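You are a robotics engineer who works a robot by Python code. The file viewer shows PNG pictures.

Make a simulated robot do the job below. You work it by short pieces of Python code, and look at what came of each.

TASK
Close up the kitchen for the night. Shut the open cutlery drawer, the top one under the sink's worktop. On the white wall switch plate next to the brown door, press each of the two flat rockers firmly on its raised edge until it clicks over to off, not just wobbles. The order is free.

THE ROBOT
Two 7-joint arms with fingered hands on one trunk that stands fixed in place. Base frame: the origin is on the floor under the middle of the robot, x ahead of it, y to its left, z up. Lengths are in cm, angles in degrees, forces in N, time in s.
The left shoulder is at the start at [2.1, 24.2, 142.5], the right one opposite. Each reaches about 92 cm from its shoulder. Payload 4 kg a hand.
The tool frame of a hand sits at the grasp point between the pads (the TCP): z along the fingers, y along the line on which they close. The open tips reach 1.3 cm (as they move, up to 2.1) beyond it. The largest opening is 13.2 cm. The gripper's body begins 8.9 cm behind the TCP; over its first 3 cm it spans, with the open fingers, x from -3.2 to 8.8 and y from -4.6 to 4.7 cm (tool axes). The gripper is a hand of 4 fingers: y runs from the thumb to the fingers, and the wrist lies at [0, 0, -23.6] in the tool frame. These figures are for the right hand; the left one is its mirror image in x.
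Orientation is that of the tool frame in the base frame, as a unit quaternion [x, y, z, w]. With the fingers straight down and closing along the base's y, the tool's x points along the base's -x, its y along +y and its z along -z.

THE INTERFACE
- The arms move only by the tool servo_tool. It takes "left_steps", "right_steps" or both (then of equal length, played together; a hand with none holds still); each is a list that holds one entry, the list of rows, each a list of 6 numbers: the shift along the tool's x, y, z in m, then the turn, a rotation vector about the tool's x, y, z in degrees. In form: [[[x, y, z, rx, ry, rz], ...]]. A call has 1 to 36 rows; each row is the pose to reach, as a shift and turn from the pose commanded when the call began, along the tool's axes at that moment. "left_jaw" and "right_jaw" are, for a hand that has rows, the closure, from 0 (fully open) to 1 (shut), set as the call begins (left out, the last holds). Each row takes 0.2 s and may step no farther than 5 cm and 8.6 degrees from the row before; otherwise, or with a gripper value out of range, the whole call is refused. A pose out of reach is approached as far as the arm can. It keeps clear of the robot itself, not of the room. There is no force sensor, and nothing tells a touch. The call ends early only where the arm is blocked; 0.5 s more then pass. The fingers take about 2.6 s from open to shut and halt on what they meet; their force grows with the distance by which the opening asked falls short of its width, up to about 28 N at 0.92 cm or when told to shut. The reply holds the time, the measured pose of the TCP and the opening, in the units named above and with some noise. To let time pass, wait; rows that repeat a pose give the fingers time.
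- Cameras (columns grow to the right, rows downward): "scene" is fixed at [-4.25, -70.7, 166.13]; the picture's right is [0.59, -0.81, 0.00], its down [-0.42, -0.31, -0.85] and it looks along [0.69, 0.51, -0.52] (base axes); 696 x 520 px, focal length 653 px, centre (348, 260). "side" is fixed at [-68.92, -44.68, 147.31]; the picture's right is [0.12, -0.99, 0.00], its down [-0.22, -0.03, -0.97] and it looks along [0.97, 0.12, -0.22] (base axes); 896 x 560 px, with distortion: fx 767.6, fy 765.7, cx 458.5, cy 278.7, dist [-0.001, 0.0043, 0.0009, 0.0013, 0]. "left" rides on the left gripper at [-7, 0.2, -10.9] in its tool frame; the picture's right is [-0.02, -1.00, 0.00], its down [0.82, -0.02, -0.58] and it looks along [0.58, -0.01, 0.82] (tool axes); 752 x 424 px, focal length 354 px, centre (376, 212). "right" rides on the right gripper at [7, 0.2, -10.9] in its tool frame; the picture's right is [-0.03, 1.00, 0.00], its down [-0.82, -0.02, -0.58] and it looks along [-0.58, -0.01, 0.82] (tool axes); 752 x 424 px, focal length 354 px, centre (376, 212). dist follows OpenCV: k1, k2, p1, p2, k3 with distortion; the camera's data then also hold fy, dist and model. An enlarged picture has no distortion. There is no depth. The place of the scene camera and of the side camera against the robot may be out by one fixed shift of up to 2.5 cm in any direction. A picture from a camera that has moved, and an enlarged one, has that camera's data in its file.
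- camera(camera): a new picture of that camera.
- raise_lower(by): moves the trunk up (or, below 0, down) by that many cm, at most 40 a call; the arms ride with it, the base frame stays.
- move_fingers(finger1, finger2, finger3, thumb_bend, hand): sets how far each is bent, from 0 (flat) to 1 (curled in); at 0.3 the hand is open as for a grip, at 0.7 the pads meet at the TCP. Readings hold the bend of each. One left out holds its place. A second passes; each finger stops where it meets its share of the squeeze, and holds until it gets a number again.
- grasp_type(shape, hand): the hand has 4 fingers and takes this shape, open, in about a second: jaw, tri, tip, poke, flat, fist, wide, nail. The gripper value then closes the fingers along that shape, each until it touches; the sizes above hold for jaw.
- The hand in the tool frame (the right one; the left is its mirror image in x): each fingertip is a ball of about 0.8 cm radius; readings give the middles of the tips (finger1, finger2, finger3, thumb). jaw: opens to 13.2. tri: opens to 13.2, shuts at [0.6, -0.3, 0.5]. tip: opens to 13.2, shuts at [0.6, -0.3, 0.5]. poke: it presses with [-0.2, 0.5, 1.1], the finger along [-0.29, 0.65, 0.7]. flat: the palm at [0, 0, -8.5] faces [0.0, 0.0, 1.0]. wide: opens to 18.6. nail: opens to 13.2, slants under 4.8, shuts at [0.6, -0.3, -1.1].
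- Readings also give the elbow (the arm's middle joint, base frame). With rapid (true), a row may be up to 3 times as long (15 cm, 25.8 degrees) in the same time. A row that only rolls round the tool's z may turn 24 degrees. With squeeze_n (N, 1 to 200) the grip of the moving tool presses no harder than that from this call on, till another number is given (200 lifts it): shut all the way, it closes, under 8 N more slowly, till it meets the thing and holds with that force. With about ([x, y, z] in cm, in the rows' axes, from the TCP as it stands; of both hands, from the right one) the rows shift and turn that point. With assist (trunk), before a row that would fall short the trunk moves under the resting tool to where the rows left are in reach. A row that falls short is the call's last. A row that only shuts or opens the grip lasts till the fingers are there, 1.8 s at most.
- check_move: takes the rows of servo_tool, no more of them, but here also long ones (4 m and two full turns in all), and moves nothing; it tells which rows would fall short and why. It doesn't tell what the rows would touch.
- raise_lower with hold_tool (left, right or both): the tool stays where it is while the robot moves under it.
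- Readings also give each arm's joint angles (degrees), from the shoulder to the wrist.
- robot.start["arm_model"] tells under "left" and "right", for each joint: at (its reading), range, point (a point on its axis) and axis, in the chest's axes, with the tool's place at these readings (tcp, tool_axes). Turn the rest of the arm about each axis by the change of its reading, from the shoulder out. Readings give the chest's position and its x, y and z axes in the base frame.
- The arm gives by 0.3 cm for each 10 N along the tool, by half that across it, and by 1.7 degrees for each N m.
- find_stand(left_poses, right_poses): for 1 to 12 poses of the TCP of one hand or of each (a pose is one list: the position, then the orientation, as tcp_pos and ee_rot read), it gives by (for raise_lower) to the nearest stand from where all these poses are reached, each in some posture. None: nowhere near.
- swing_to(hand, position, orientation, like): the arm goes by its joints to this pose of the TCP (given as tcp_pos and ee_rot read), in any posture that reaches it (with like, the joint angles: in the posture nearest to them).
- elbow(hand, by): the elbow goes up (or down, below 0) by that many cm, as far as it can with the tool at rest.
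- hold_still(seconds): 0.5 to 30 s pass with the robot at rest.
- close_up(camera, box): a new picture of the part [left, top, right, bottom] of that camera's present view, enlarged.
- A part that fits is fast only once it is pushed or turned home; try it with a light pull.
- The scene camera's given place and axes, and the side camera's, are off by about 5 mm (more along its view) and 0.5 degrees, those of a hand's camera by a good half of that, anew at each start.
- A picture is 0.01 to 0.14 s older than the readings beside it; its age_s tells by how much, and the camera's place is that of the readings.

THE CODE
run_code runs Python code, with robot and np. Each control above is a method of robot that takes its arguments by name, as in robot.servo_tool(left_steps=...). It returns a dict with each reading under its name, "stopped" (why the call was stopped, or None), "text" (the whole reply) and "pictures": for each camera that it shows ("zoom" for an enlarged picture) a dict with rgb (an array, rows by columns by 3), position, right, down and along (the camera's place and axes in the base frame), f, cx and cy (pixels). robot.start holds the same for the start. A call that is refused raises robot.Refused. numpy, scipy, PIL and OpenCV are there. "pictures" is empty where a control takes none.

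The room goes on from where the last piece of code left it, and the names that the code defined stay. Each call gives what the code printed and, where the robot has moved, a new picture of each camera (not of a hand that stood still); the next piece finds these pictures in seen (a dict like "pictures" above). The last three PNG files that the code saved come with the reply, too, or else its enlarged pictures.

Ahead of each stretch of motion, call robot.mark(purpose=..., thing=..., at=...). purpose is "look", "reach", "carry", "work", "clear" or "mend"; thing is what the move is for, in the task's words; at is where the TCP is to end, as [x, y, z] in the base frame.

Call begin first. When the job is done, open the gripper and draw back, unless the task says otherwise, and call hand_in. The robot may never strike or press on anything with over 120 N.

Request:
begin()

```text
The code runs in /workdir/runs/start0.
clock: 0.0
left_tcp_pos: [39.16, -7.68, 138.61]
left_ee_rot: [0.0, 1.0, 0.0, -0.001]
left_opening: 13.2
left_shape: jaw
left_bend: [0.3, 0.3, 0.3, 0.3]
left_fingertips: [[-1.79, 7.39, 0.51], [1.85, 7.35, 0.54], [1.81, -7.45, 0.43], [-1.76, -7.41, 0.46]]
left_joint angles: [109.0, 4.4, -78.9, 89.2, -71.0, 102.1, -1.2]
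left_elbow: [35.5, 24.0, 154.42]
right_tcp_pos: [40.96, -44.05, 141.41]
right_ee_rot: [0.001, 1.0, 0.0, 0.001]
right_opening: 13.2
right_shape: jaw
right_bend: [0.3, 0.3, 0.3, 0.3]
right_fingertips: [[1.86, 7.48, 0.47], [-1.83, 7.35, 0.49], [-1.77, -7.39, 0.49], [1.78, -7.39, 0.48]]
right_joint angles: [-9.6, 129.4, 16.0, 98.4, -51.2, 87.4, 106.7]
right_elbow: [8.77, -51.07, 164.67]
trunk travel left (down, up): [-65.0, 10.5]
chest position: [0.13, 0.05, 142.37]
chest axes: [[1.0, -0.0002, -0.0035], [0.0002, 1.0, 0.0001], [0.0035, -0.0001, 1.0]]
at 0 s; pictures: scene, right, left, side
```

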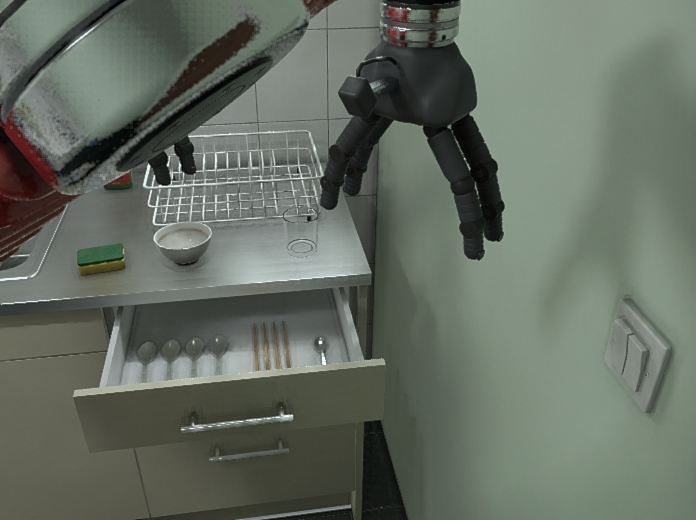

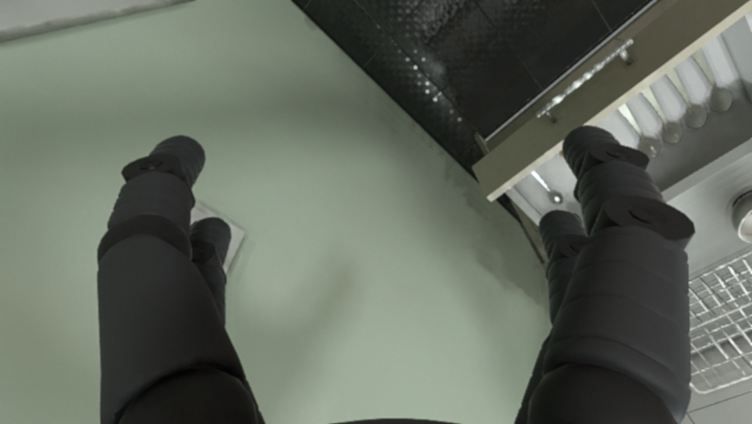

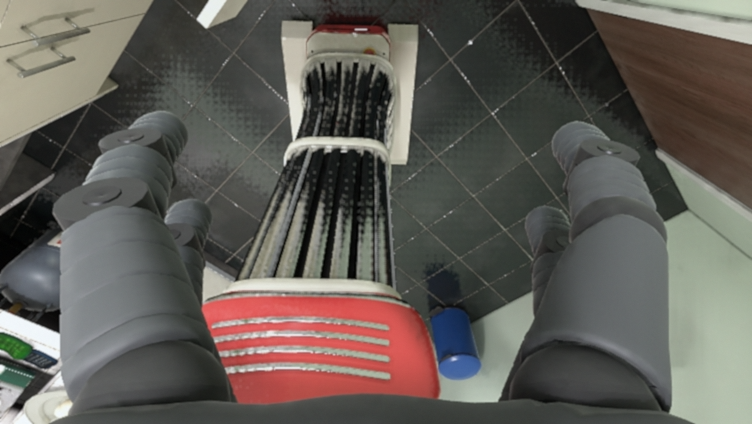

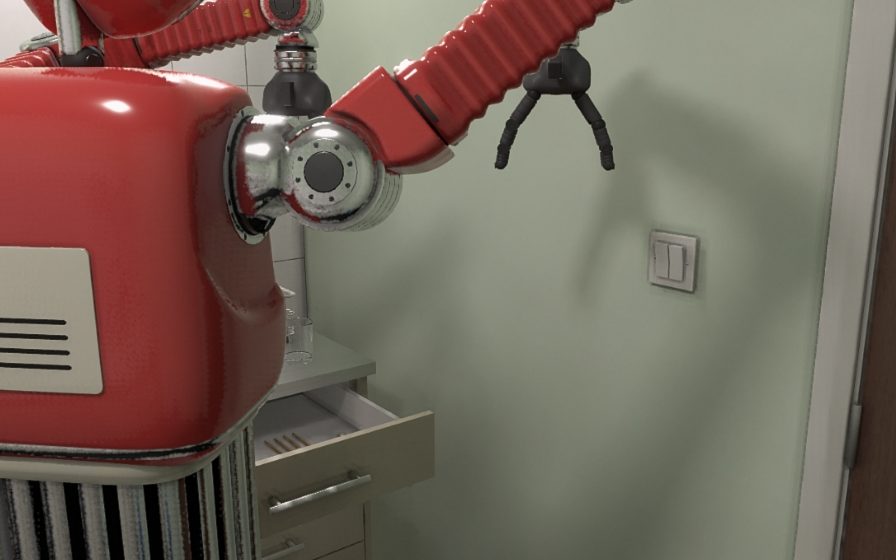

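```python
import numpy as np, pprint
from PIL import Image
s=robot.start
print(s.keys())
for k,p in s['pictures'].items():
    print(k,{a:b for a,b in p.items() if a!='rgb'})
pprint.pprint(s['arm_model'])
z1=robot.close_up(camera='scene',box=[580,285,700,425])
z2=robot.close_up(camera='side',box=[620,215,730,305])
z3=robot.close_up(camera='right',box=[160,170,280,290])
for z in (z1,z2,z3):
    print({a:b for a,b in z['pictures']['zoom'].items() if a!='rgb'}, z['pictures']['zoom']['rgb'].shape)
```

```text
dict_keys(['stopped', 'text', 'clock', 'left_tcp_pos', 'left_ee_rot', 'left_opening', 'left_shape', 'left_bend', 'left_fingertips', 'left_joint angles', 'left_elbow', 'right_tcp_pos', 'right_ee_rot', 'right_opening', 'right_shape', 'right_bend', 'right_fingertips', 'right_joint angles', 'right_elbow', 'trunk travel left (down, up)', 'chest position', 'chest axes', 'pictures', 'arm_model'])
scene {'position': array([ -4.25, -70.7 , 166.13]), 'right': array([ 0.5928, -0.8054,  0.    ]), 'down': array([-0.4197, -0.3089, -0.8535]), 'along': array([ 0.6874,  0.5059, -0.5211]), 'f': 653.4, 'cx': 348.0, 'cy': 260.0, 'age_s': 0.017}
right {'position': array([ 34.07, -43.87, 152.36]), 'right': array([ 0.0269,  0.9996, -0.    ]), 'down': array([ 0.8162, -0.0219,  0.5774]), 'along': array([ 0.5772, -0.0155, -0.8165]), 'f': 353.8, 'cx': 376.0, 'cy': 212.0, 'age_s': 0.012}
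left {'position': array([ 46.13,  -7.67, 149.38]), 'right': array([ 2.500e-02, -9.997e-01,  5.000e-04]), 'down': array([-0.8168, -0.0201,  0.5767]), 'along': array([-0.5765, -0.0148, -0.817 ]), 'f': 353.8, 'cx': 376.0, 'cy': 212.0, 'age_s': 0.022}
side {'position': array([-68.92, -44.68, 147.31]), 'right': array([ 0.1205, -0.9927,  0.    ]), 'down': array([-0.2215, -0.0269, -0.9748]), 'along': array([ 0.9677,  0.1174, -0.2231]), 'f': 767.6, 'cx': 458.5, 'cy': 278.7, 'fy': 765.7, 'dist': array([-0.001 ,  0.0043,  0.0009,  0.0013,  0.    ]), 'model': 'radial', 'age_s': 0.014}
{'left': {'at': [109.0, 4.35, -78.91, 89.2, -70.95, 102.13, -1.19],
          'axis': [[0.0, -1.0, 0.0001],
                   [-0.3263, 0.0001, 0.9453],
                   [-0.9426, -0.0759, -0.3253],
                   [0.334, -0.1919, -0.9228],
                   [-0.0208, 0.9773, -0.2107],
                   [0.9998, 0.022, 0.0036],
                   [-0.0036, 0.0005, 1.0]],
          'point': [[1.9, 17.05, 0.15],
                    [1.9, 24.25, 0.15],
                    [11.9, 25.05, 3.6],
                    [35.25, 23.91, 12.29],
                    [38.37, 13.98, 15.48],
                    [38.84, -7.71, 20.16],
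                    [38.86, -7.71, 14.66]],
          'range': [[-66.0, 170.0],
                    [-23.0, 147.0],
                    [-147.0, 147.0],
                    [2.0, 144.0],
                    [-164.0, 164.0],
                    [-115.0, 115.0],
                    [-172.0, 172.0]],
          'slides': [False, False, False, False, False, False, False],
          'tcp': [38.92, -7.72, -3.47],
          'tool_axes': [[-1.0, -0.0012, -0.0036],
                        [-0.0012, 1.0, -0.0005],
                        [0.0036, -0.0005, -1.0]]},
 'right': {'at': [-9.56, 129.45, 15.97, 98.41, -51.19, 87.38, 106.71],
           'axis': [[0.0, -1.0, 0.0001],
                    [-0.9862, 0.0, 0.1654],
                    [0.1051, -0.7722, 0.6266],
                    [-0.1484, 0.6109, 0.7777],
                    [0.9574, 0.2858, -0.0417],
                    [-0.2861, 0.9582, -0.0014],
                    [0.0042, -0.0002, -1.0]],
           'point': [[1.9, -17.03, 0.15],
                     [1.9, -24.23, 0.15],
                     [3.01, -32.42, 6.8],
                     [8.65, -51.0, 22.47],
                     [19.41, -50.29, 23.96],
                     [40.66, -43.95, 23.04],
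                     [40.68, -43.95, 17.54]],
           'range': [[-66.0, 170.0],
                     [-23.0, 147.0],
                     [-147.0, 147.0],
                     [2.0, 144.0],
                     [-164.0, 164.0],
                     [-115.0, 115.0],
                     [-172.0, 172.0]],
           'slides': [False, False, False, False, False, False, False],
           'tcp': [40.76, -43.95, -0.6],
           'tool_axes': [[-1.0, 0.0015, -0.0042],
                         [0.0015, 1.0, -0.0002],
                         [0.0042, -0.0002, -1.0]]}}
Traceback (most recent call last):
  File "code1", line 8, in <module>
    z1=robot.close_up(camera='scene',box=[580,285,700,425])
Refused: 700 is not a number from 0 to 696
at 0 s; pictures: none, as the robot has not moved
```

```python
z1=robot.close_up(camera='scene',box=[570,285,696,425])
z2=robot.close_up(camera='side',box=[620,215,730,305])
z3=robot.close_up(camera='right',box=[160,170,280,290])
for z in (z1,z2,z3):
    print({a:b for a,b in z['pictures']['zoom'].items() if a!='rgb'}, z['pictures']['zoom']['rgb'].shape)
```

```text
{'position': array([ -4.25, -70.7 , 166.13]), 'right': array([ 0.5928, -0.8054,  0.    ]), 'down': array([-0.4197, -0.3089, -0.8535]), 'along': array([ 0.6874,  0.5059, -0.5211]), 'f': 2426.8, 'cx': -596.6, 'cy': -92.9, 'age_s': 0.017} (520, 696, 3)
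{'position': array([-68.92, -44.68, 147.31]), 'right': array([ 0.1205, -0.9927,  0.    ]), 'down': array([-0.2215, -0.0269, -0.9748]), 'along': array([ 0.9677,  0.1174, -0.2231]), 'f': 4791.7, 'cx': -902.1, 'cy': 398.7, 'age_s': 0.014} (563, 896, 3)
{'position': array([ 34.07, -43.87, 152.36]), 'right': array([ 0.0269,  0.9996, -0.    ]), 'down': array([ 0.8162, -0.0219,  0.5774]), 'along': array([ 0.5772, -0.0155, -0.8165]), 'f': 1250.0, 'cx': 927.2, 'cy': 148.4, 'age_s': 0.012} (424, 752, 3)
at 0 s; pictures: 002_zoom.png, 003_zoom.png, 004_zoom.png
```

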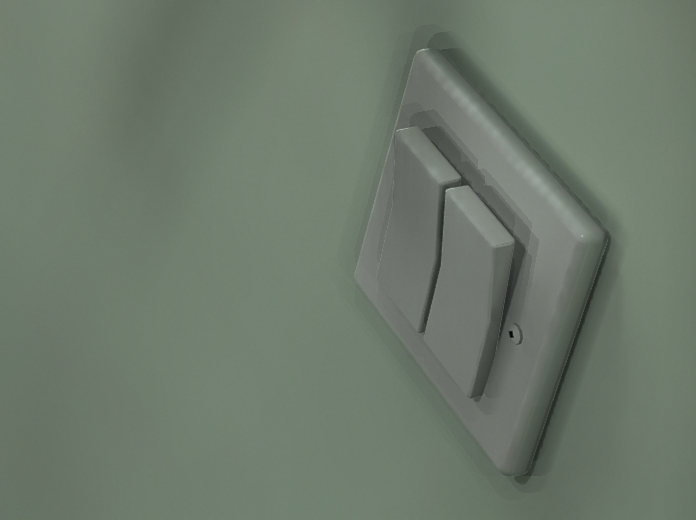

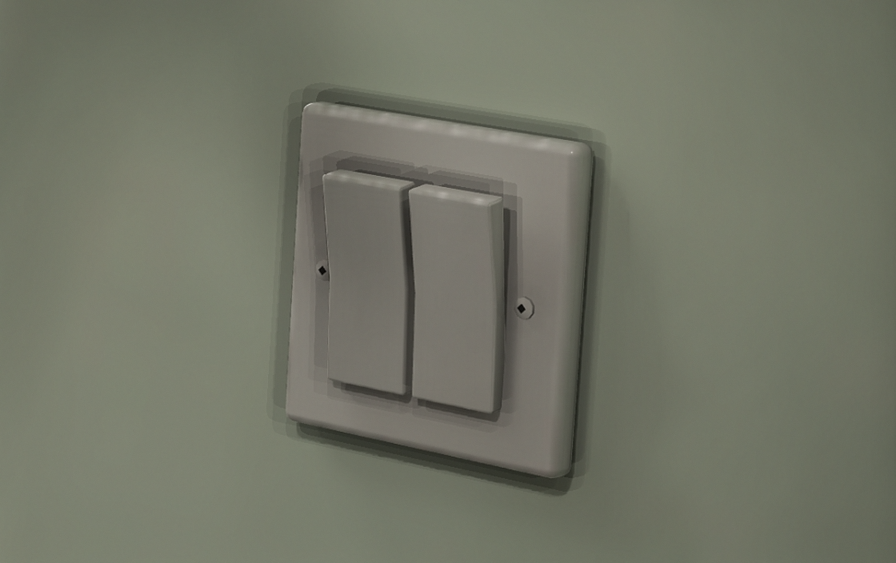

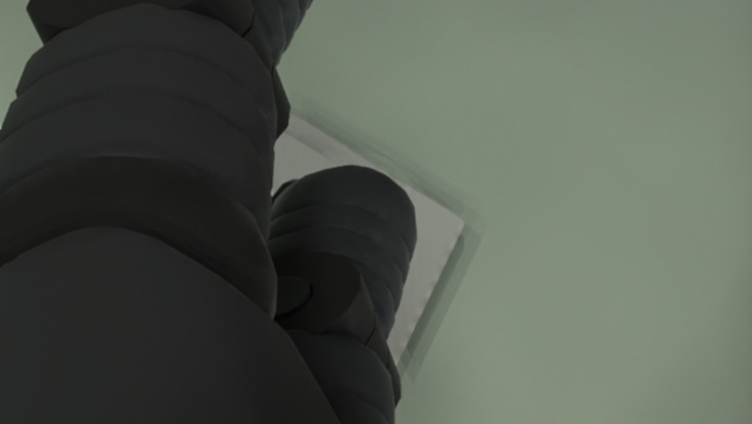

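```python
from scipy.spatial.transform import Rotation as R
Z={'sw_scene':z1['pictures']['zoom'],'sw_side':z2['pictures']['zoom'],'sw_right':z3['pictures']['zoom']}
def ray(p,u,v):
    d=p['along']+p['right']*(u-p['cx'])/p['f']+p['down']*(v-p['cy'])/p.get('fy',p['f'])
    return np.array(p['position'],float),d/np.linalg.norm(d)
def tri(rs):
    A=np.zeros((3,3));b=np.zeros(3)
    for o,d in rs:
        M=np.eye(3)-np.outer(d,d);A+=M;b+=M@o
    x=np.linalg.solve(A,b)
    return x,[round(float(np.linalg.norm(np.cross(x-o,d))),2) for o,d in rs]
def proj(p,X):
    d=np.array(X)-p['position'];z=d@p['along']
    return np.array([p['cx']+p['f']*(d@p['right'])/z,p['cy']+p.get('fy',p['f'])*(d@p['down'])/z])
np.set_printoptions(precision=2,suppress=True)
pairs={'plateTL':((418,51),(305,104)),'plateTR':((586,238),(575,153)),'plateBR':((505,472),(553,474)),'plateBL':((355,275),(287,414)),
'screwR':((511,334),(521,308)),'r1TL':((396,131),(323,175)),'r1TR':((442,184),(403,191)),'r2TL':((446,190),(410,190)),'r2TR':((495,248),(490,206)),'r2BR':((472,398),(492,412)),'r1BR':((419,332),(403,393))}
for k,(a,b) in pairs.items():
    print(k,*tri([ray(Z['sw_scene'],*a),ray(Z['sw_side'],*b)]))
Z['f_scene']=robot.close_up(camera='scene',box=[300,130,520,280])['pictures']['zoom']
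Z['f_side']=robot.close_up(camera='side',box=[480,90,630,185])['pictures']['zoom']
Z['d_side']=robot.close_up(camera='side',box=[220,340,460,560])['pictures']['zoom']
T=np.array(s['right_tcp_pos']);Rr=R.from_quat(s['right_ee_rot'])
for t in s['right_fingertips']:
    X=T+Rr.apply(t);print(X,proj(Z['f_scene'],X),proj(Z['f_side'],X))
```

```text
plateTL [ 57.5  -60.75 127.12] [0.35, 0.35]
plateTR [ 52.04 -66.64 126.87] [0.36, 0.36]
plateBR [ 52.06 -66.58 118.68] [0.43, 0.43]
plateBL [ 57.68 -60.69 118.81] [0.43, 0.43]
screwR [ 52.46 -65.64 122.84] [0.38, 0.38]
r1TL [ 55.64 -61.05 125.58] [0.37, 0.37]
r1TR [ 54.06 -62.81 125.5 ] [0.4, 0.4]
r2TL [ 53.79 -62.96 125.57] [0.38, 0.38]
r2TR [ 52.2  -64.69 125.48] [0.37, 0.37]
r2BR [ 52.8  -65.16 120.06] [0.38, 0.38]
r1BR [ 54.58 -63.2  120.12] [0.4, 0.4]
[ 39.12 -36.57 140.94] [ 90.65 185.38] [ 88.92 357.37]
[ 42.81 -36.7  140.92] [168.85 145.87] [105.98 348.98]
[ 42.72 -51.44 140.92] [614.02 278.63] [719.95 353.5 ]
[ 39.17 -51.44 140.93] [552.66 329.67] [728.69 362.29]
at 0 s; pictures: 005_zoom.png, 006_zoom.png, 007_zoom.png
```

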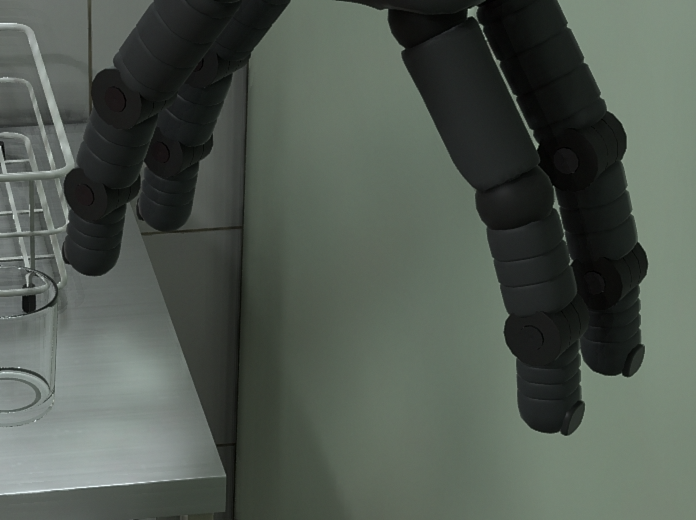

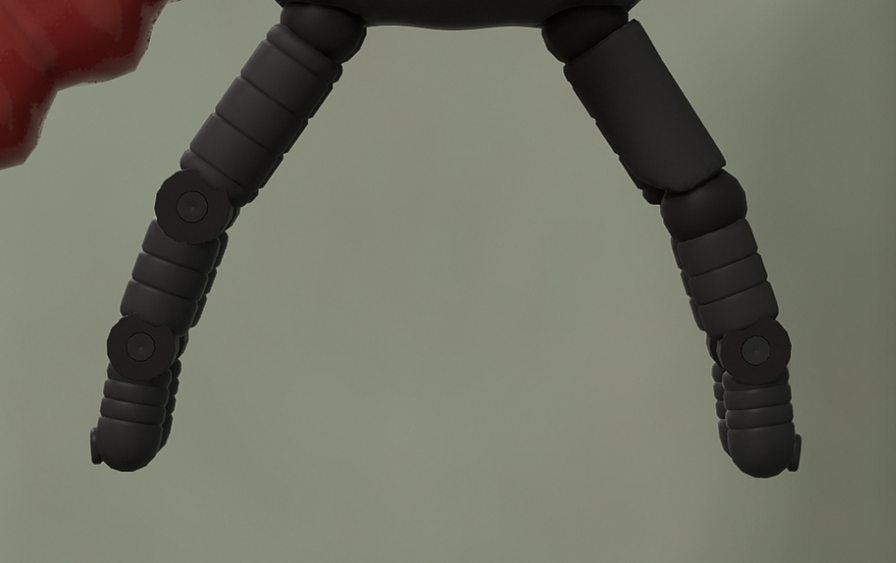

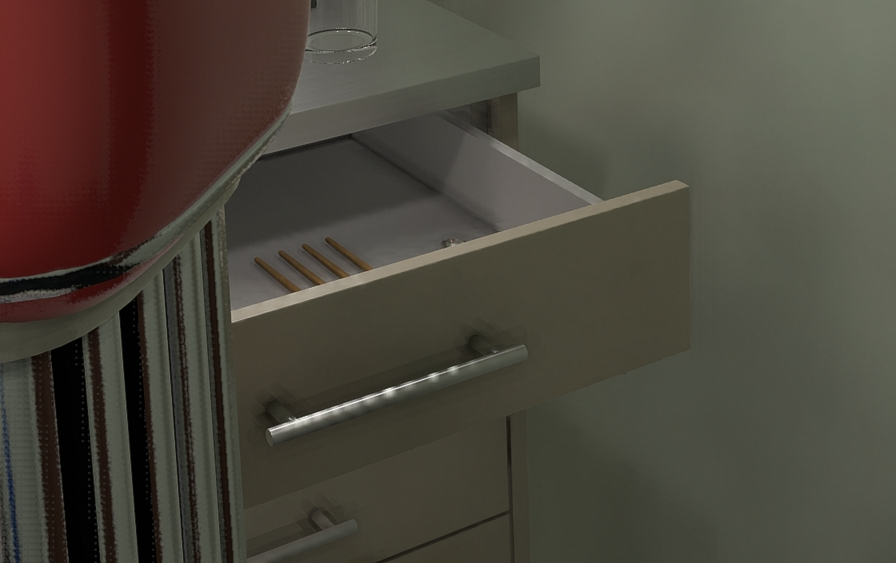

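```python
Z['d_scene']=robot.close_up(camera='scene',box=[160,260,400,480])['pictures']['zoom']
Z['d_right']=robot.close_up(camera='right',box=[460,20,680,230])['pictures']['zoom']
Z['d_scene2']=robot.close_up(camera='scene',box=[60,280,300,480])['pictures']['zoom']
```

```text
at 0 s; pictures: 008_zoom.png, 009_zoom.png, 010_zoom.png
```

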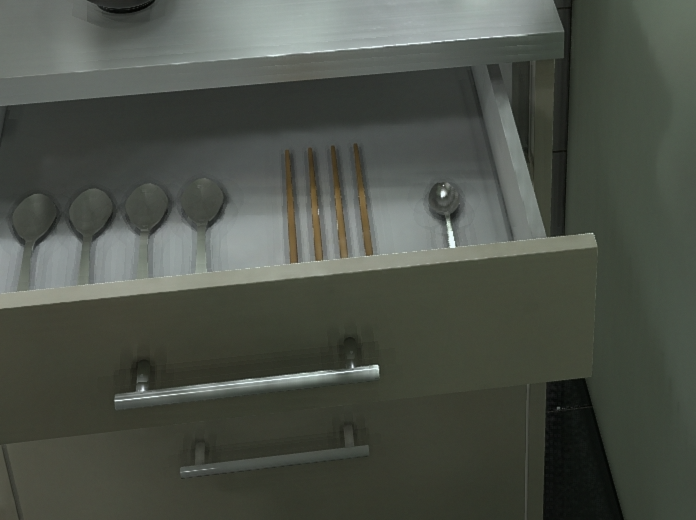

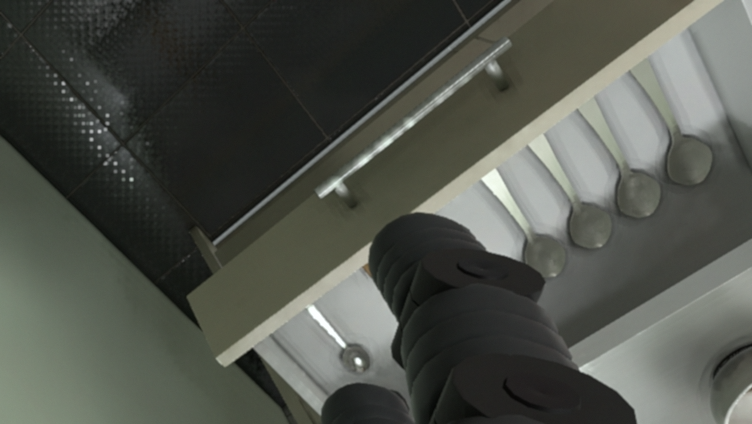

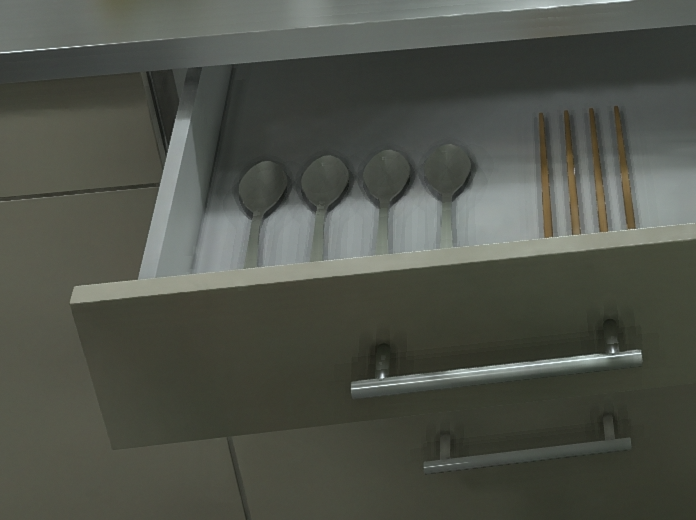

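```python
from scipy.optimize import least_squares
Z['right0']=s['pictures']['right'];Z['scene0']=s['pictures']['scene'];Z['side0']=s['pictures']['side']
camof={k:('scene' if 'scene' in k else 'side' if 'side' in k else 'right') for k in Z}
tips=[T+Rr.apply(t) for t in s['right_fingertips']]
known=[(tips[0],'f_scene',93,250),(tips[1],'f_scene',167,207),(tips[2],'f_scene',611,347),(tips[3],'f_scene',548,402),(tips[0],'f_side',128,442),(tips[3],'f_side',761,447)]
obs={k:[('sw_scene',*a),('sw_side',*b)] for k,(a,b) in pairs.items()}
obs['plateBL'].append(('sw_right',463,222))
obs.update({'hR':[('d_scene',379,372),('d_side',526,352),('d_right',319,193)],
'hL':[('d_scene',115,402),('d_side',269,437),('d_right',510,43)],
'fTR':[('d_scene',597,247),('d_side',690,187),('d_right',216,358)],
'fTRb':[('d_scene',593,234),('d_side',677,181),('d_right',225,367)],
'fBR':[('d_scene',592,376),('d_side',690,349),('d_right',187,296)],
'h2R':[('d_scene',369,451),('d_side',356,525)],
'wTop':[('d_scene',563,33),('d_side',540,57)],'wBot':[('d_scene',563,57),('d_side',540,85)],
'postR':[('d_scene',350,352),('d_side',478,343),('d_right',350,203)],
'postL':[('d_scene',143,372),('d_side',274,410),('d_right',503,86)],
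})
def corr(p,cam,par):
    q=dict(p)
    i={'scene':0,'side':1,'right':2}[cam]
    dp=par[3+6*i:6+6*i];dr=par[6+6*i:9+6*i]
    if cam=='right':
        B=np.array([p['right'],p['down'],p['along']]).T
        dp=B@dp;dr=B@dr
    else: dp=dp+par[:3]
    Q=R.from_rotvec(np.radians(dr))
    q['position']=p['position']+dp
    for a in('right','down','along'): q[a]=Q.apply(p[a])
    return q
def solve(obs,known,extra=None):
    names=list(obs)
    x0=np.concatenate([np.zeros(21)]+[tri([ray(Z[c],u,v) for c,u,v in obs[n]])[0] for n in names])
    def res(x):
        par=x[:21];C={k:corr(Z[k],camof[k],par) for k in Z}
        r=list(par[:3]/1.5)+list(par[3:15]/np.array([.4,.4,.4,.35,.35,.35]*2))+list(par[15:21]/np.array([.25]*6))
        for X,c,u,v in known: r+=list((proj(C[c],X)-[u,v])/(0.08*C[c]['f']/np.linalg.norm(X-C[c]['position'])))
        P={n:x[21+3*i:24+3*i] for i,n in enumerate(names)}
        for n in names:
            for c,u,v in obs[n]: r+=list((proj(C[c],P[n])-[u,v])/max(2.5,0.08*C[c]['f']/np.linalg.norm(P[n]-C[c]['position'])))
        if extra: r+=extra(P)
        return np.array(r)
    o=least_squares(res,x0,loss='soft_l1')
    cov=np.linalg.inv(o.jac.T@o.jac)
    return o.x[:21],{n:o.x[21+3*i:24+3*i] for i,n in enumerate(names)},o,{n:np.sqrt(np.diag(cov)[21+3*i:24+3*i]) for i,n in enumerate(names)}
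par,P,o,sd=solve(obs,known)
print(par,o.cost,np.abs(o.fun).max())
for n in P: print(n,P[n],sd[n])
```

```text
[-0.18  0.57  1.91  0.09  0.18  0.06 -0.26 -0.11 -0.55 -0.11 -0.13  0.02
  0.09 -0.02  0.24 -0.22 -0.15 -0.47  0.09  0.04  0.02] 41.751857286371624 31.642008721602497
plateTL [ 58.9  -60.27 128.59] [0.37 0.16 0.19]
plateTR [ 53.15 -66.22 128.41] [0.32 0.17 0.18]
plateBR [ 53.12 -66.17 120.14] [0.33 0.19 0.22]
plateBL [ 59.15 -60.2  120.12] [0.36 0.18 0.23]
screwR [ 53.57 -65.22 124.33] [0.32 0.18 0.19]
r1TL [ 56.95 -60.57 127.05] [0.34 0.16 0.19]
r1TR [ 55.28 -62.34 126.99] [0.34 0.16 0.19]
r2TL [ 55.   -62.5  127.06] [0.33 0.16 0.18]
r2TR [ 53.33 -64.25 126.99] [0.32 0.17 0.18]
r2BR [ 53.91 -64.74 121.52] [0.33 0.18 0.21]
r1BR [ 55.78 -62.75 121.55] [0.34 0.18 0.21]
hR [ 60.95 -10.87  80.24] [0.65 0.41 0.7 ]
hL [46.97  3.59 80.12] [0.54 0.46 0.66]
fTR [ 76.49 -20.83  87.29] [0.78 0.37 0.68]
fTRb [ 77.78 -19.6   87.18] [0.8  0.38 0.68]
fBR [ 76.63 -20.75  72.99] [0.86 0.4  0.83]
h2R [82.55 10.32 50.57] [1.77 1.12 1.56]
wTop [96.59 -3.9  90.67] [1.3  0.62 0.83]
wBot [96.83 -3.79 87.87] [1.3  0.61 0.86]
postR [61.95 -7.12 79.99] [0.68 0.44 0.71]
postL [50.73  4.58 79.88] [0.58 0.49 0.69]
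at 0 s; pictures: none, as the robot has not moved
```

```python
def report(par,P,obs,known):
    C={k:corr(Z[k],camof[k],par) for k in Z}
    for X,c,u,v in known: print('tip',c,proj(C[c],X)-[u,v])
    for n in obs: print(n,[(c,(proj(C[c],P[n])-[u,v]).round(1).tolist()) for c,u,v in obs[n]])
report(par,P,obs,known)
```

```text
tip f_scene [-1.78 -0.34]
tip f_scene [0.62 1.  ]
tip f_scene [-2.01  0.55]
tip f_scene [ 1.59 -0.91]
tip f_side [-0.64 -0.69]
tip f_side [ 3.11 -0.3 ]
plateTL [('sw_scene', [-0.5, -0.7]), ('sw_side', [0.9, 0.6])]
plateTR [('sw_scene', [-0.3, -0.4]), ('sw_side', [0.5, 0.3])]
plateBR [('sw_scene', [0.6, 0.7]), ('sw_side', [-1.1, -0.5])]
plateBL [('sw_scene', [0.7, -0.7]), ('sw_side', [-1.9, 0.7]), ('sw_right', [-1.2, -0.5])]
screwR [('sw_scene', [-0.0, -0.0]), ('sw_side', [0.0, 0.0])]
r1TL [('sw_scene', [-0.3, -0.4]), ('sw_side', [0.5, 0.3])]
r1TR [('sw_scene', [0.6, 0.8]), ('sw_side', [-1.0, -0.6])]
r2TL [('sw_scene', [0.1, 0.1]), ('sw_side', [-0.1, -0.1])]
r2TR [('sw_scene', [0.0, 0.0]), ('sw_side', [-0.0, -0.0])]
r2BR [('sw_scene', [-0.3, -0.4]), ('sw_side', [0.6, 0.3])]
r1BR [('sw_scene', [-0.1, -0.1]), ('sw_side', [0.1, 0.1])]
hR [('d_scene', [-0.4, 2.4]), ('d_side', [-1.3, -1.5]), ('d_right', [-1.1, 1.1])]
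hL [('d_scene', [0.4, 0.2]), ('d_side', [-0.4, -0.2]), ('d_right', [-0.1, -0.2])]
fTR [('d_scene', [0.6, 1.5]), ('d_side', [-0.7, -0.9]), ('d_right', [0.4, 0.4])]
fTRb [('d_scene', [0.4, 1.1]), ('d_side', [-0.3, -0.5]), ('d_right', [0.6, 0.4])]
fBR [('d_scene', [-0.3, 1.6]), ('d_side', [0.1, -0.6]), ('d_right', [0.6, 1.4])]
h2R [('d_scene', [-2.3, -79.1]), ('d_side', [3.1, 2.3])]
wTop [('d_scene', [0.6, 1.1]), ('d_side', [-0.8, -0.9])]
wBot [('d_scene', [0.4, 0.7]), ('d_side', [-0.6, -0.6])]
postR [('d_scene', [0.6, -2.9]), ('d_side', [0.9, 1.4]), ('d_right', [0.8, -1.5])]
postL [('d_scene', [0.6, -2.1]), ('d_side', [0.7, 1.3]), ('d_right', [0.6, -1.1])]
at 0 s; pictures: none, as the robot has not moved
```

```python
obs.pop('h2R')
par,P,o,sd=solve(obs,known)
print(par,o.cost,np.abs(o.fun).max())
for n in P: print(n,P[n],sd[n])
C={k:corr(Z[k],camof[k],par) for k in Z}
def hit(c,u,v,p0,n):
    o_,d=ray(C[c],u,v);return o_+d*((np.array(p0)-o_)@n)/(d@n)
up=np.array([0,0,1.])
fTL=hit('d_scene2',71,304,P['fTR'],up);print('fTL',fTL)
a=fTL-P['fTR'];a[2]=0;a/=np.linalg.norm(a);print(a,np.degrees(np.arctan2(a[1],a[0])))
b=P['hL']-P['hR'];print(np.degrees(np.arctan2(b[1],b[0])),np.linalg.norm(b))
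w=P['plateTL']+P['plateBL']-P['plateTR']-P['plateBR'];print('wall',np.degrees(np.arctan2(w[1],w[0])))
nd=np.array([a[1],-a[0],0]);print('push dir',nd)
D=lambda X:np.array([(X-P['fTR'])@nd,(X-P['fTR'])@a,X[2]])
for n in ['hR','hL','fTR','fTRb','fBR','wTop','wBot','postR','postL','plateTL','plateTR']: print(n,D(P[n]))
print('fTL',D(fTL))
# lower handles: the same place sideways as the top one
print('h2',D(hit('d_side',356,525,P['hR'],a)),'h3',D(hit('d_scene',369,451,P['hR'],a)),D(hit('d_scene',181,472,P['hL'],a)))
print('front2 corner',D(hit('d_side',507,512,P['fTR'],a)),D(hit('d_side',506,420,P['fTR'],a)), D(hit('d_scene',527,400,P['fTR'],a)))
print('left neighbour',D(hit('d_scene2',160,182,fTL,a)))
```

```text
[-0.2   0.6   1.94  0.1   0.19  0.07 -0.3  -0.1  -0.58 -0.11 -0.14  0.01
  0.12 -0.01  0.23 -0.22 -0.14 -0.46  0.08  0.04  0.02] 9.492172229539731 1.830571038932599
plateTL [ 58.94 -60.28 128.57] [0.37 0.16 0.19]
plateTR [ 53.19 -66.24 128.38] [0.32 0.17 0.18]
plateBR [ 53.16 -66.19 120.1 ] [0.33 0.19 0.22]
plateBL [ 59.19 -60.21 120.09] [0.36 0.18 0.23]
screwR [ 53.61 -65.23 124.3 ] [0.32 0.18 0.2 ]
r1TL [ 56.98 -60.58 127.03] [0.34 0.16 0.19]
r1TR [ 55.32 -62.36 126.97] [0.34 0.16 0.19]
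r2TL [ 55.04 -62.51 127.03] [0.33 0.16 0.18]
r2TR [ 53.37 -64.26 126.96] [0.32 0.17 0.18]
r2BR [ 53.95 -64.75 121.48] [0.33 0.18 0.21]
r1BR [ 55.82 -62.77 121.52] [0.34 0.18 0.21]
hR [ 61.   -10.86  80.19] [0.64 0.4  0.69]
hL [46.99  3.61 80.08] [0.54 0.46 0.66]
fTR [ 76.55 -20.83  87.24] [0.78 0.37 0.67]
fTRb [ 77.83 -19.6   87.13] [0.8  0.38 0.68]
fBR [ 76.69 -20.74  72.93] [0.85 0.4  0.83]
wTop [96.63 -3.9  90.63] [1.28 0.61 0.82]
wBot [96.88 -3.79 87.82] [1.29 0.61 0.85]
postR [62.   -7.09 79.94] [0.68 0.44 0.72]
postL [50.77  4.62 79.84] [0.58 0.49 0.69]
fTL [36.98 18.91 87.24]
[-0.71  0.71  0.  ] 134.87745369826283
134.06191993313914 20.136811926502926
wall 45.370623133575954
push dir [0.71 0.71 0.  ]
hR [-3.98 18.04 80.19]
hL [-3.69 38.17 80.08]
fTR [ 0.    0.   87.24]
fTRb [ 1.78 -0.03 87.13]
fBR [ 0.16 -0.04 72.93]
wTop [26.18 -2.18 90.63]
wBot [26.43 -2.28 87.82]
postR [-0.61 19.99 79.94]
postL [-0.31 36.21 79.84]
plateTL [-40.31 -15.53 128.57]
plateTR [-48.59 -15.7  128.38]
fTL [ 0.   56.08 87.24]
h2 [26.48 18.04 50.76] h3 [26.15 18.04 38.77] [26.79 38.17 38.26]
front2 corner [30.98 -0.   43.02] [30.58  0.   53.07] [29.98  0.   39.7 ]
left neighbour [26.43 56.08 76.4 ]
at 0 s; pictures: none, as the robot has not moved
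```

```python
nw=np.array([1,-1,0])/2**.5   # into the wall
aw=np.array([1,1,0])/2**.5    # along the wall, to the left
W=lambda X:np.array([X@nw,X@aw,X[2]])
for n in pairs: print(n,W(P[n]))
def frame(z,xhint):
    z=np.array(z,float);z/=np.linalg.norm(z);x=np.array(xhint,float);x-=z*(x@z);x/=np.linalg.norm(x)
    return R.from_matrix(np.array([x,np.cross(z,x),z]).T)
def dirv(yaw,pitch):
    y,p=np.radians([yaw,pitch]);return np.array([np.cos(y)*np.cos(p),np.sin(y)*np.cos(p),-np.sin(p)])
tp=np.array([55,-62.4,126.3])
for yaw,pit in[(-45,0),(-45,17),(-65,17),(-88,17)]:
    q=frame(dirv(yaw,pit),[0,0,-1]).as_quat()
    print(yaw,pit,robot.find_stand(right_poses=[list(tp)+list(q),list(tp-8*nw)+list(q)])['text'])
hc=(P['hL']+P['hR'])/2
for yaw,pit in[(45,0),(45,30),(30,30),(20,30),(45,45)]:
    q=frame(dirv(yaw,pit),[0,0,-1]).as_quat();q2=frame(dirv(yaw,pit),[0,0,1]).as_quat()
    for qq in(q,q2):
        ps=[list(hc+k*nd)+list(qq) for k in(-6,0,15,32)]
        print(yaw,pit,'L',robot.find_stand(left_poses=ps)['text'],'R',robot.find_stand(right_poses=ps)['text'])
robot.mark(purpose='reach',thing='wall switch rockers',at=[50,-55,126.5])
r=robot.grasp_type(shape='poke',hand='right');print(r['text'])
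```

```text
plateTL [ 84.3   -0.95 128.57]
plateTR [ 84.45  -9.23 128.38]
plateBR [ 84.39  -9.22 120.1 ]
plateBL [ 84.43  -0.73 120.09]
screwR [ 84.04  -8.22 124.3 ]
r1TL [ 83.13  -2.54 127.03]
r1TR [ 83.21  -4.98 126.97]
r2TL [ 83.12  -5.29 127.03]
r2TR [ 83.18  -7.7  126.96]
r2BR [ 83.94  -7.64 121.48]
r1BR [ 83.86  -4.91 121.52]
-45 0 by: 0.0
-45 17 by: 0.0
-65 17 by: 0.0
-88 17 by: 0.0
45 0 L by: None R by: -40.0
45 0 L by: None R by: -40.0
45 30 L by: -60.0 R by: None
45 30 L by: -60.0 R by: None
30 30 L by: -40.0 R by: None
30 30 L by: -60.0 R by: None
20 30 L by: -40.0 R by: None
20 30 L by: -40.0 R by: None
45 45 L by: -60.0 R by: None
45 45 L by: -60.0 R by: None
clock: 1.6
left_tcp_pos: [39.17, -7.71, 138.46]
left_ee_rot: [0.0, 1.0, 0.0, -0.001]
left_opening: 13.2
left_shape: jaw
left_bend: [0.3, 0.3, 0.3, 0.3]
left_fingertips: [[-1.79, 7.39, 0.51], [1.85, 7.35, 0.54], [1.81, -7.45, 0.43], [-1.76, -7.41, 0.46]]
left_joint angles: [108.9, 4.4, -78.9, 89.3, -71.0, 102.1, -1.1]
left_elbow: [35.66, 23.81, 154.35]
right_tcp_pos: [41.04, -43.93, 141.35]
right_ee_rot: [0.001, 1.0, 0.0, 0.001]
right_opening: 0.0
right_shape: poke
right_bend: [0.81, 0.81, 0.81, 0.32]
right_fingertips: [[1.78, 0.99, -3.03], [-1.78, 0.83, -2.97], [-1.91, -0.83, -3.1], [0.11, 0.23, 0.64]]
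right_joint angles: [-9.5, 129.4, 15.9, 98.5, -51.2, 87.3, 106.8]
right_elbow: [8.77, -51.07, 164.67]
trunk travel left (down, up): [-65.0, 10.5]
chest position: [0.13, 0.05, 142.37]
chest axes: [[1.0, -0.0002, -0.0035], [0.0002, 1.0, 0.0001], [0.0035, -0.0001, 1.0]]
at 2 s; pictures: scene, right, side
```

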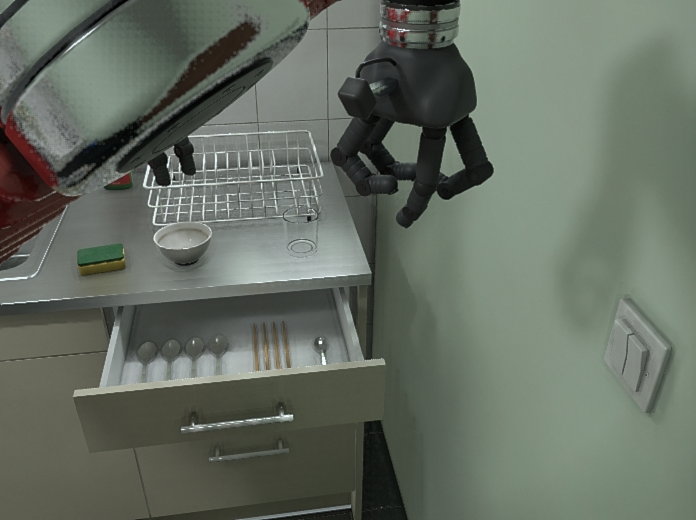

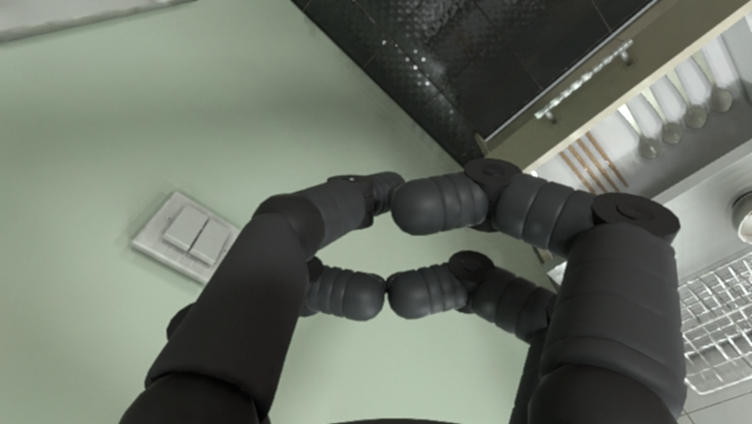

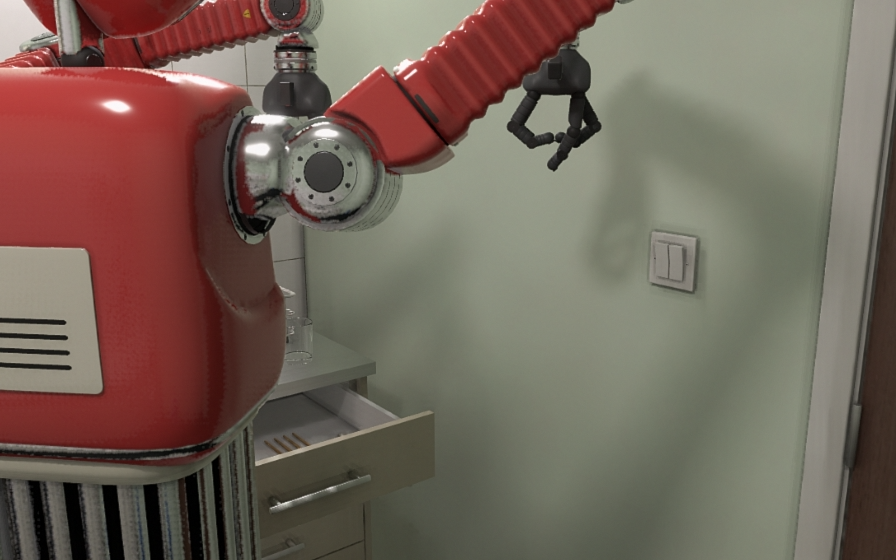

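```python
def zoom(name,cam,box):
    Z[name]=robot.close_up(camera=cam,box=box)['pictures']['zoom'];camof[name]=cam
zoom('sw_right2','right',[120,180,260,295])
zoom('p_side','side',[490,80,620,180])
zoom('p_scene','scene',[320,100,510,240])
for c in['sw_right2']:
    q=corr(Z[c],'right',par)
    for n in pairs: print(n,proj(q,P[n]))
```

```text
plateTL [471.64 391.19]
plateTR [158.64 223.22]
plateBR [320.03  39.99]
plateBL [574.1  197.24]
screwR [288.95 136.44]
r1TL [460.52 296.27]
r1TR [374.01 248.33]
r2TL [363.22 241.85]
r2TR [272.42 190.44]
r2BR [357.35  87.93]
r1BR [445.32 139.79]
at 2 s; pictures: 037_zoom.png, 038_zoom.png, 039_zoom.png
```

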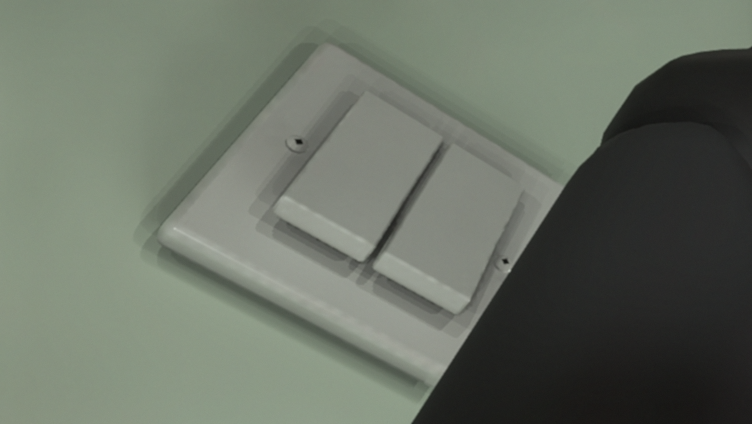

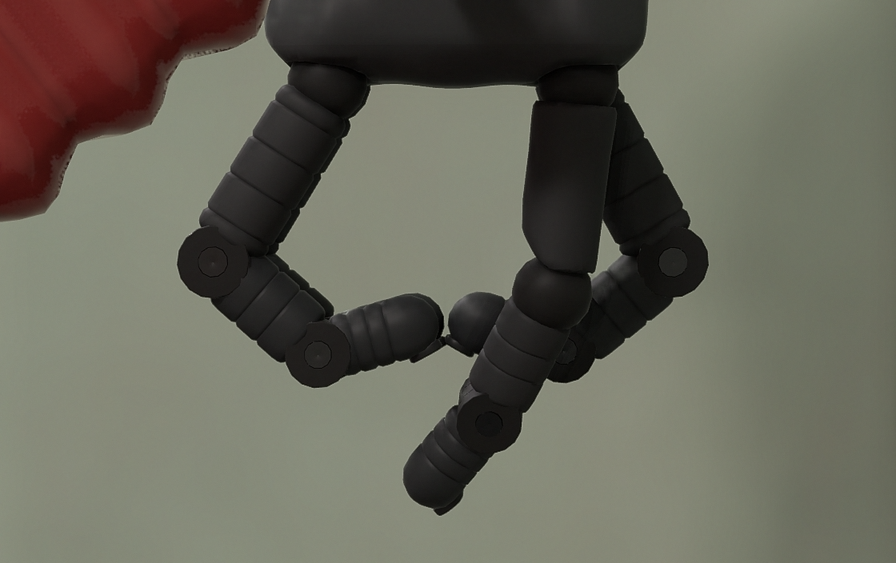

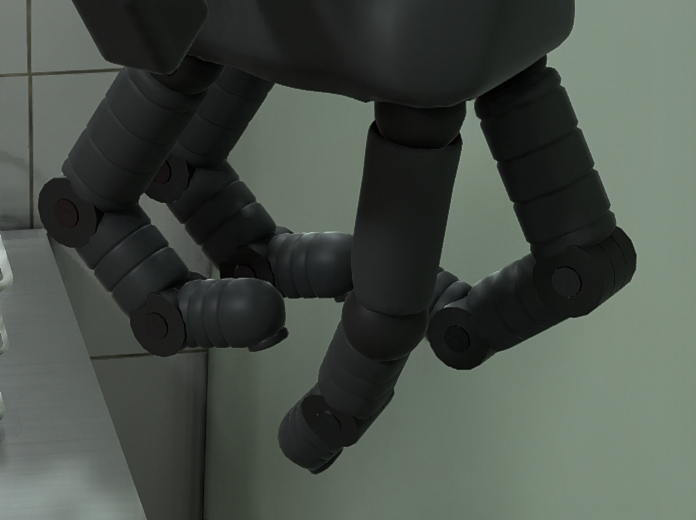

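```python
for n,uv in {'screwR':(298,142),'r2BR':(368,91),'r1BR':(452,143),'r2TR':(278,199),'r2TL':(368,249),'r1TR':(378,256),'r1TL':(467,302),'plateBR':(327,44),'plateTR':(166,228)}.items():
    obs[n].append(('sw_right2',*uv))
obs['screwL']=[('sw_side',322,270),('sw_right2',505,261)]
T1=np.array(r['right_tcp_pos']);R1=R.from_quat(r['right_ee_rot'])
th=T1+R1.apply(r['right_fingertips'][3]);f1=T1+R1.apply(r['right_fingertips'][0])
known+= [(th,'p_side',433,477),(th,'p_scene',308,438),(f1,'p_scene',252,312)]
par,P,o,sd=solve(obs,known);print(par,o.cost,np.abs(o.fun).max())
for n in list(pairs)+['screwL']: print(n,W(P[n]),sd[n])
for n in ['hR','hL','fTR','wTop']: print(n,P[n])
from scipy.spatial.transform import Slerp
def rows_for(p0,R0,poses):
    return [[*(R0.inv().apply(np.array(p)-p0)/100),*np.degrees((R0.inv()*Q).as_rotvec())] for p,Q in poses]
def bez(pts,t):
    pts=[np.array(p,float) for p in pts]
    while len(pts)>1: pts=[(1-t)*a+t*b for a,b in zip(pts[:-1],pts[1:])]
    return pts[0]
def ease(t): return 0.35*t+0.65*(3*t*t-2*t**3)
def path(pts,R0,R1,n):
    S=Slerp([0,1],R.concatenate([R0,R1]))
    return [(bez(pts,ease(i/n)),S(min(1,ease(i/n)))) for i in range(1,n+1)]
def steps(rows):
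    a=np.array([[0]*6]+rows);Q=R.from_rotvec(np.radians(a[:,3:]))
    return np.linalg.norm(np.diff(a[:,:3],axis=0),axis=1).max()*100,np.degrees((Q[:-1].inv()*Q[1:]).magnitude()).max()
Wi=lambda w:w[0]*nw+w[1]*aw+w[2]*up
Rp=frame(dirv(-63,12),[0,0,-1]);print('wall normal in tool',Rp.inv().apply(nw))
tipo=np.array(r['right_fingertips'][3])
pre=Wi([83.15-0.8-4,-3.75,126.2])-Rp.apply(tipo)
rows=rows_for(T1,R1,path([T1,pre-5*nw+[0,0,3],pre],R1,Rp,18));print(pre,steps(rows))
print(robot.check_move(right_steps=[rows])['text'])
```

```text
[-0.09  0.62  1.95  0.08  0.16  0.09 -0.31 -0.04 -0.53 -0.08 -0.11 -0.01
  0.12  0.01  0.21 -0.29 -0.28 -0.54  0.05  0.05  0.01] 14.404246760371354 2.150589584856568
plateTL [ 84.31  -0.89 128.53] [0.37 0.15 0.19]
plateTR [ 84.45  -9.18 128.35] [0.28 0.16 0.17]
plateBR [ 84.39  -9.15 120.05] [0.29 0.18 0.21]
plateBL [ 84.32  -0.82 120.14] [0.33 0.17 0.22]
screwR [ 84.08  -8.11 124.22] [0.29 0.17 0.19]
r1TL [ 83.17  -2.46 126.97] [0.31 0.15 0.18]
r1TR [ 83.25  -4.92 126.95] [0.3  0.16 0.18]
r2TL [ 83.16  -5.22 127.01] [0.3  0.15 0.18]
r2TR [ 83.23  -7.62 126.93] [0.29 0.16 0.18]
r2BR [ 83.95  -7.54 121.39] [0.31 0.17 0.21]
r1BR [ 83.85  -4.85 121.46] [0.31 0.17 0.21]
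screwL [ 84.01  -1.92 124.26] [0.33 0.17 0.2 ]
hR [ 60.84 -10.92  80.28]
hL [46.85  3.51 80.19]
fTR [ 76.39 -20.87  87.29]
wTop [96.39 -3.98 90.7 ]
wall normal in tool [-0.2   0.31  0.93]
[ 52.27 -57.62 126.44] (np.float64(1.8983711783109136), np.float64(7.108007441077696))
right hand would fall short: row 12, 13, 14, 15, 16, 17, 18 (row 12: joint 1, 7 at its end (1 is at the shoulder); short by 0.4 cm and 2.0 degrees; another posture of the arm reaches the last pose; with assist the robot looks for a place from which the rows are in reach)
right fingertips at the last pose, as now bent (base frame): [[51.5, -54.2, 125.5], [51.7, -55.0, 129.0], [50.2, -55.6, 129.0], [52.6, -58.1, 126.4]]
at 2 s; pictures: scene, side
```

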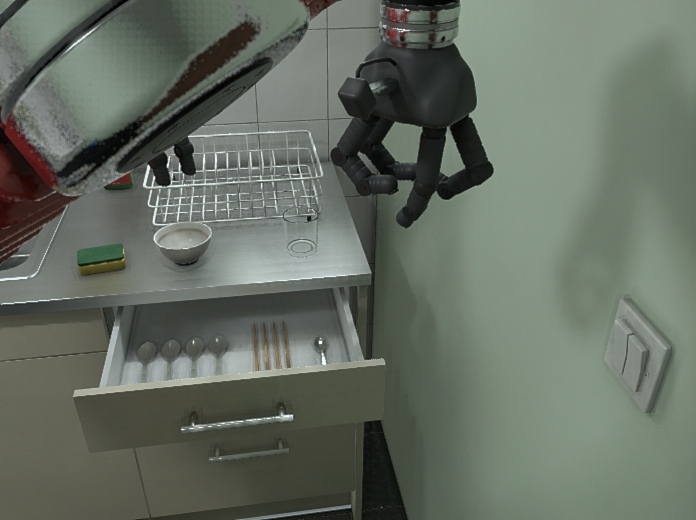

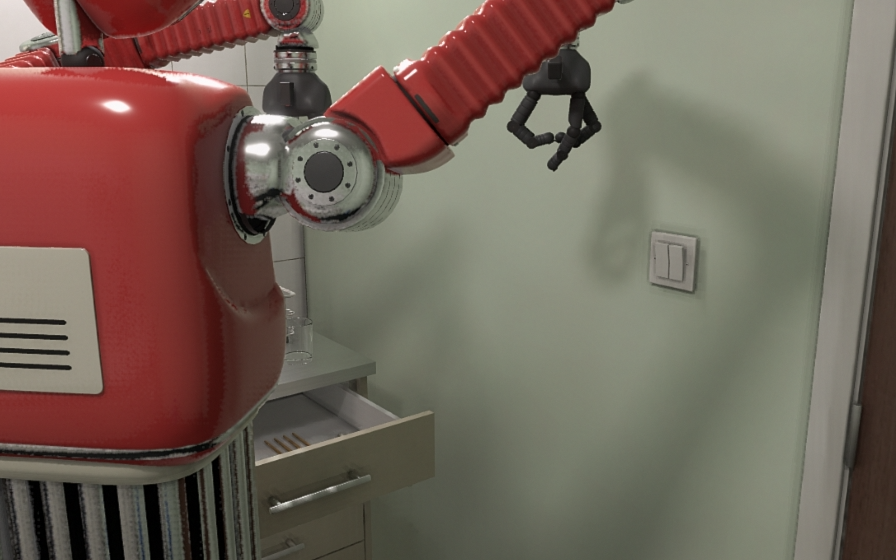

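```python
dt=np.array([-0.16,0.28,0.946]);dt/=np.linalg.norm(dt)
def press_frame(roll,dt=dt,n=nw):
    F=frame(n,[0,0,-1]);G=frame(dt,[1,0,0])
    return F*R.from_euler('z',roll,degrees=True)*G.inv()
for roll in(-120,-90,-60,-45,-30,0,30,45,60,90,120):
    Q=press_frame(roll)
    pre=Wi([83.2-0.8-4,-3.75,126.2])-Q.apply(tipo)
    ps=path([T1,pre-5*nw+[0,0,3],pre],R1,Q,24)+[(pre+5.5*nw,Q),(pre+3*nw-1.3*aw,Q),(pre+5.5*nw-2.7*aw,Q)]
    rows=rows_for(T1,R1,ps)
    print(roll,'rot',round(np.degrees((R1.inv()*Q).magnitude())),'x',Q.apply([1,0,0]),'z',Q.apply([0,0,1]),robot.check_move(right_steps=[rows])['text'].split('\n')[0])
```

```text
-120 rot 126 x [-0.72 -0.49  0.49] z [ 0.68 -0.66  0.32] right hand would fall short: row 22, 23, 24, 25, 26, 27 (row 22: joint 2, 5 at its end (1 is at the shoulder); short by 0.4 cm and 4.0 degrees; another posture of the arm reaches the last pose; with assist the robot looks for a place from which the rows are in reach)
-90 rot 111 x [-0.81 -0.58 -0.  ] z [ 0.56 -0.78  0.28] right hand would fall short: row 25, 27 (row 25: joint 1, 2, 5 at its end (1 is at the shoulder); short by 3.7 cm and 0.0 degrees; another posture of the arm reaches the last pose; with assist the robot looks for a place from which the rows are in reach)
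-60 rot 100 x [-0.72 -0.49 -0.49] z [ 0.47 -0.86  0.17] right hand would fall short: row 23, 24, 25, 26, 27 (row 23: joint 1, 5, 7 at its end (1 is at the shoulder); short by 0.3 cm and 3.0 degrees; another posture of the arm reaches the last pose; with assist the robot looks for a place from which the rows are in reach)
-45 rot 96 x [-0.61 -0.38 -0.7 ] z [ 0.45 -0.89  0.09] right hand would fall short: row 21, 22, 23, 24, 25, 26, 27 (row 21: joint 5, 7 at its end (1 is at the shoulder); short by 0.5 cm and 4.0 degrees; another posture of the arm reaches the last pose; with assist the robot looks for a place from which the rows are in reach)
-30 rot 95 x [-0.46 -0.24 -0.85] z [ 0.44 -0.9   0.01] right hand would fall short: row 20, 21, 22, 23, 24, 25, 26, 27 (row 20: joint 1, 5, 7 at its end (1 is at the shoulder); short by 0.8 cm and 4.0 degrees; another posture of the arm reaches the last pose; with assist the robot looks for a place from which the rows are in reach)
0 rot 97 x [-0.11  0.11 -0.99] z [ 0.47 -0.87 -0.15] right hand would fall short: row 17, 18, 19, 20, 21, 22, 23, 24, 25, 26, 27 (row 17: joint 1, 7 at its end (1 is at the shoulder); short by 0.9 cm and 5.0 degrees; another posture of the arm reaches the last pose; with assist the robot looks for a place from which the rows are in reach)
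30 rot 106 x [ 0.24  0.46 -0.85] z [ 0.55 -0.79 -0.27] right hand would fall short: row 15, 16, 17, 18, 19, 20, 21, 22, 23, 24, 25, 26, 27 (row 15: joint 7 at its end (1 is at the shoulder); short by 1.2 cm and 6.0 degrees; another posture of the arm reaches the last pose; with assist the robot looks for a place from which the rows are in reach)
45 rot 112 x [ 0.38  0.61 -0.7 ] z [ 0.6  -0.73 -0.31] right hand would fall short: row 19, 20, 21, 22, 23, 24, 25, 26, 27 (row 19: joint 5, 7 at its end (1 is at the shoulder); short by 0.8 cm and 6.0 degrees; another posture of the arm reaches the last pose; with assist the robot looks for a place from which the rows are in reach)
60 rot 120 x [ 0.49  0.72 -0.49] z [ 0.66 -0.68 -0.32] right hand would fall short: row 19, 20, 21, 22, 23, 24, 25, 26, 27 (row 19: joint 5, 7 at its end (1 is at the shoulder); short by 0.7 cm and 5.0 degrees; another posture of the arm reaches the last pose; with assist the robot looks for a place from which the rows are in reach)
90 rot 137 x [ 0.58  0.81 -0.  ] z [ 0.78 -0.56 -0.28] every row is in reach
120 rot 156 x [0.49 0.72 0.49] z [ 0.86 -0.47 -0.17] every row is in reach
at 2 s; pictures: scene, side
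```

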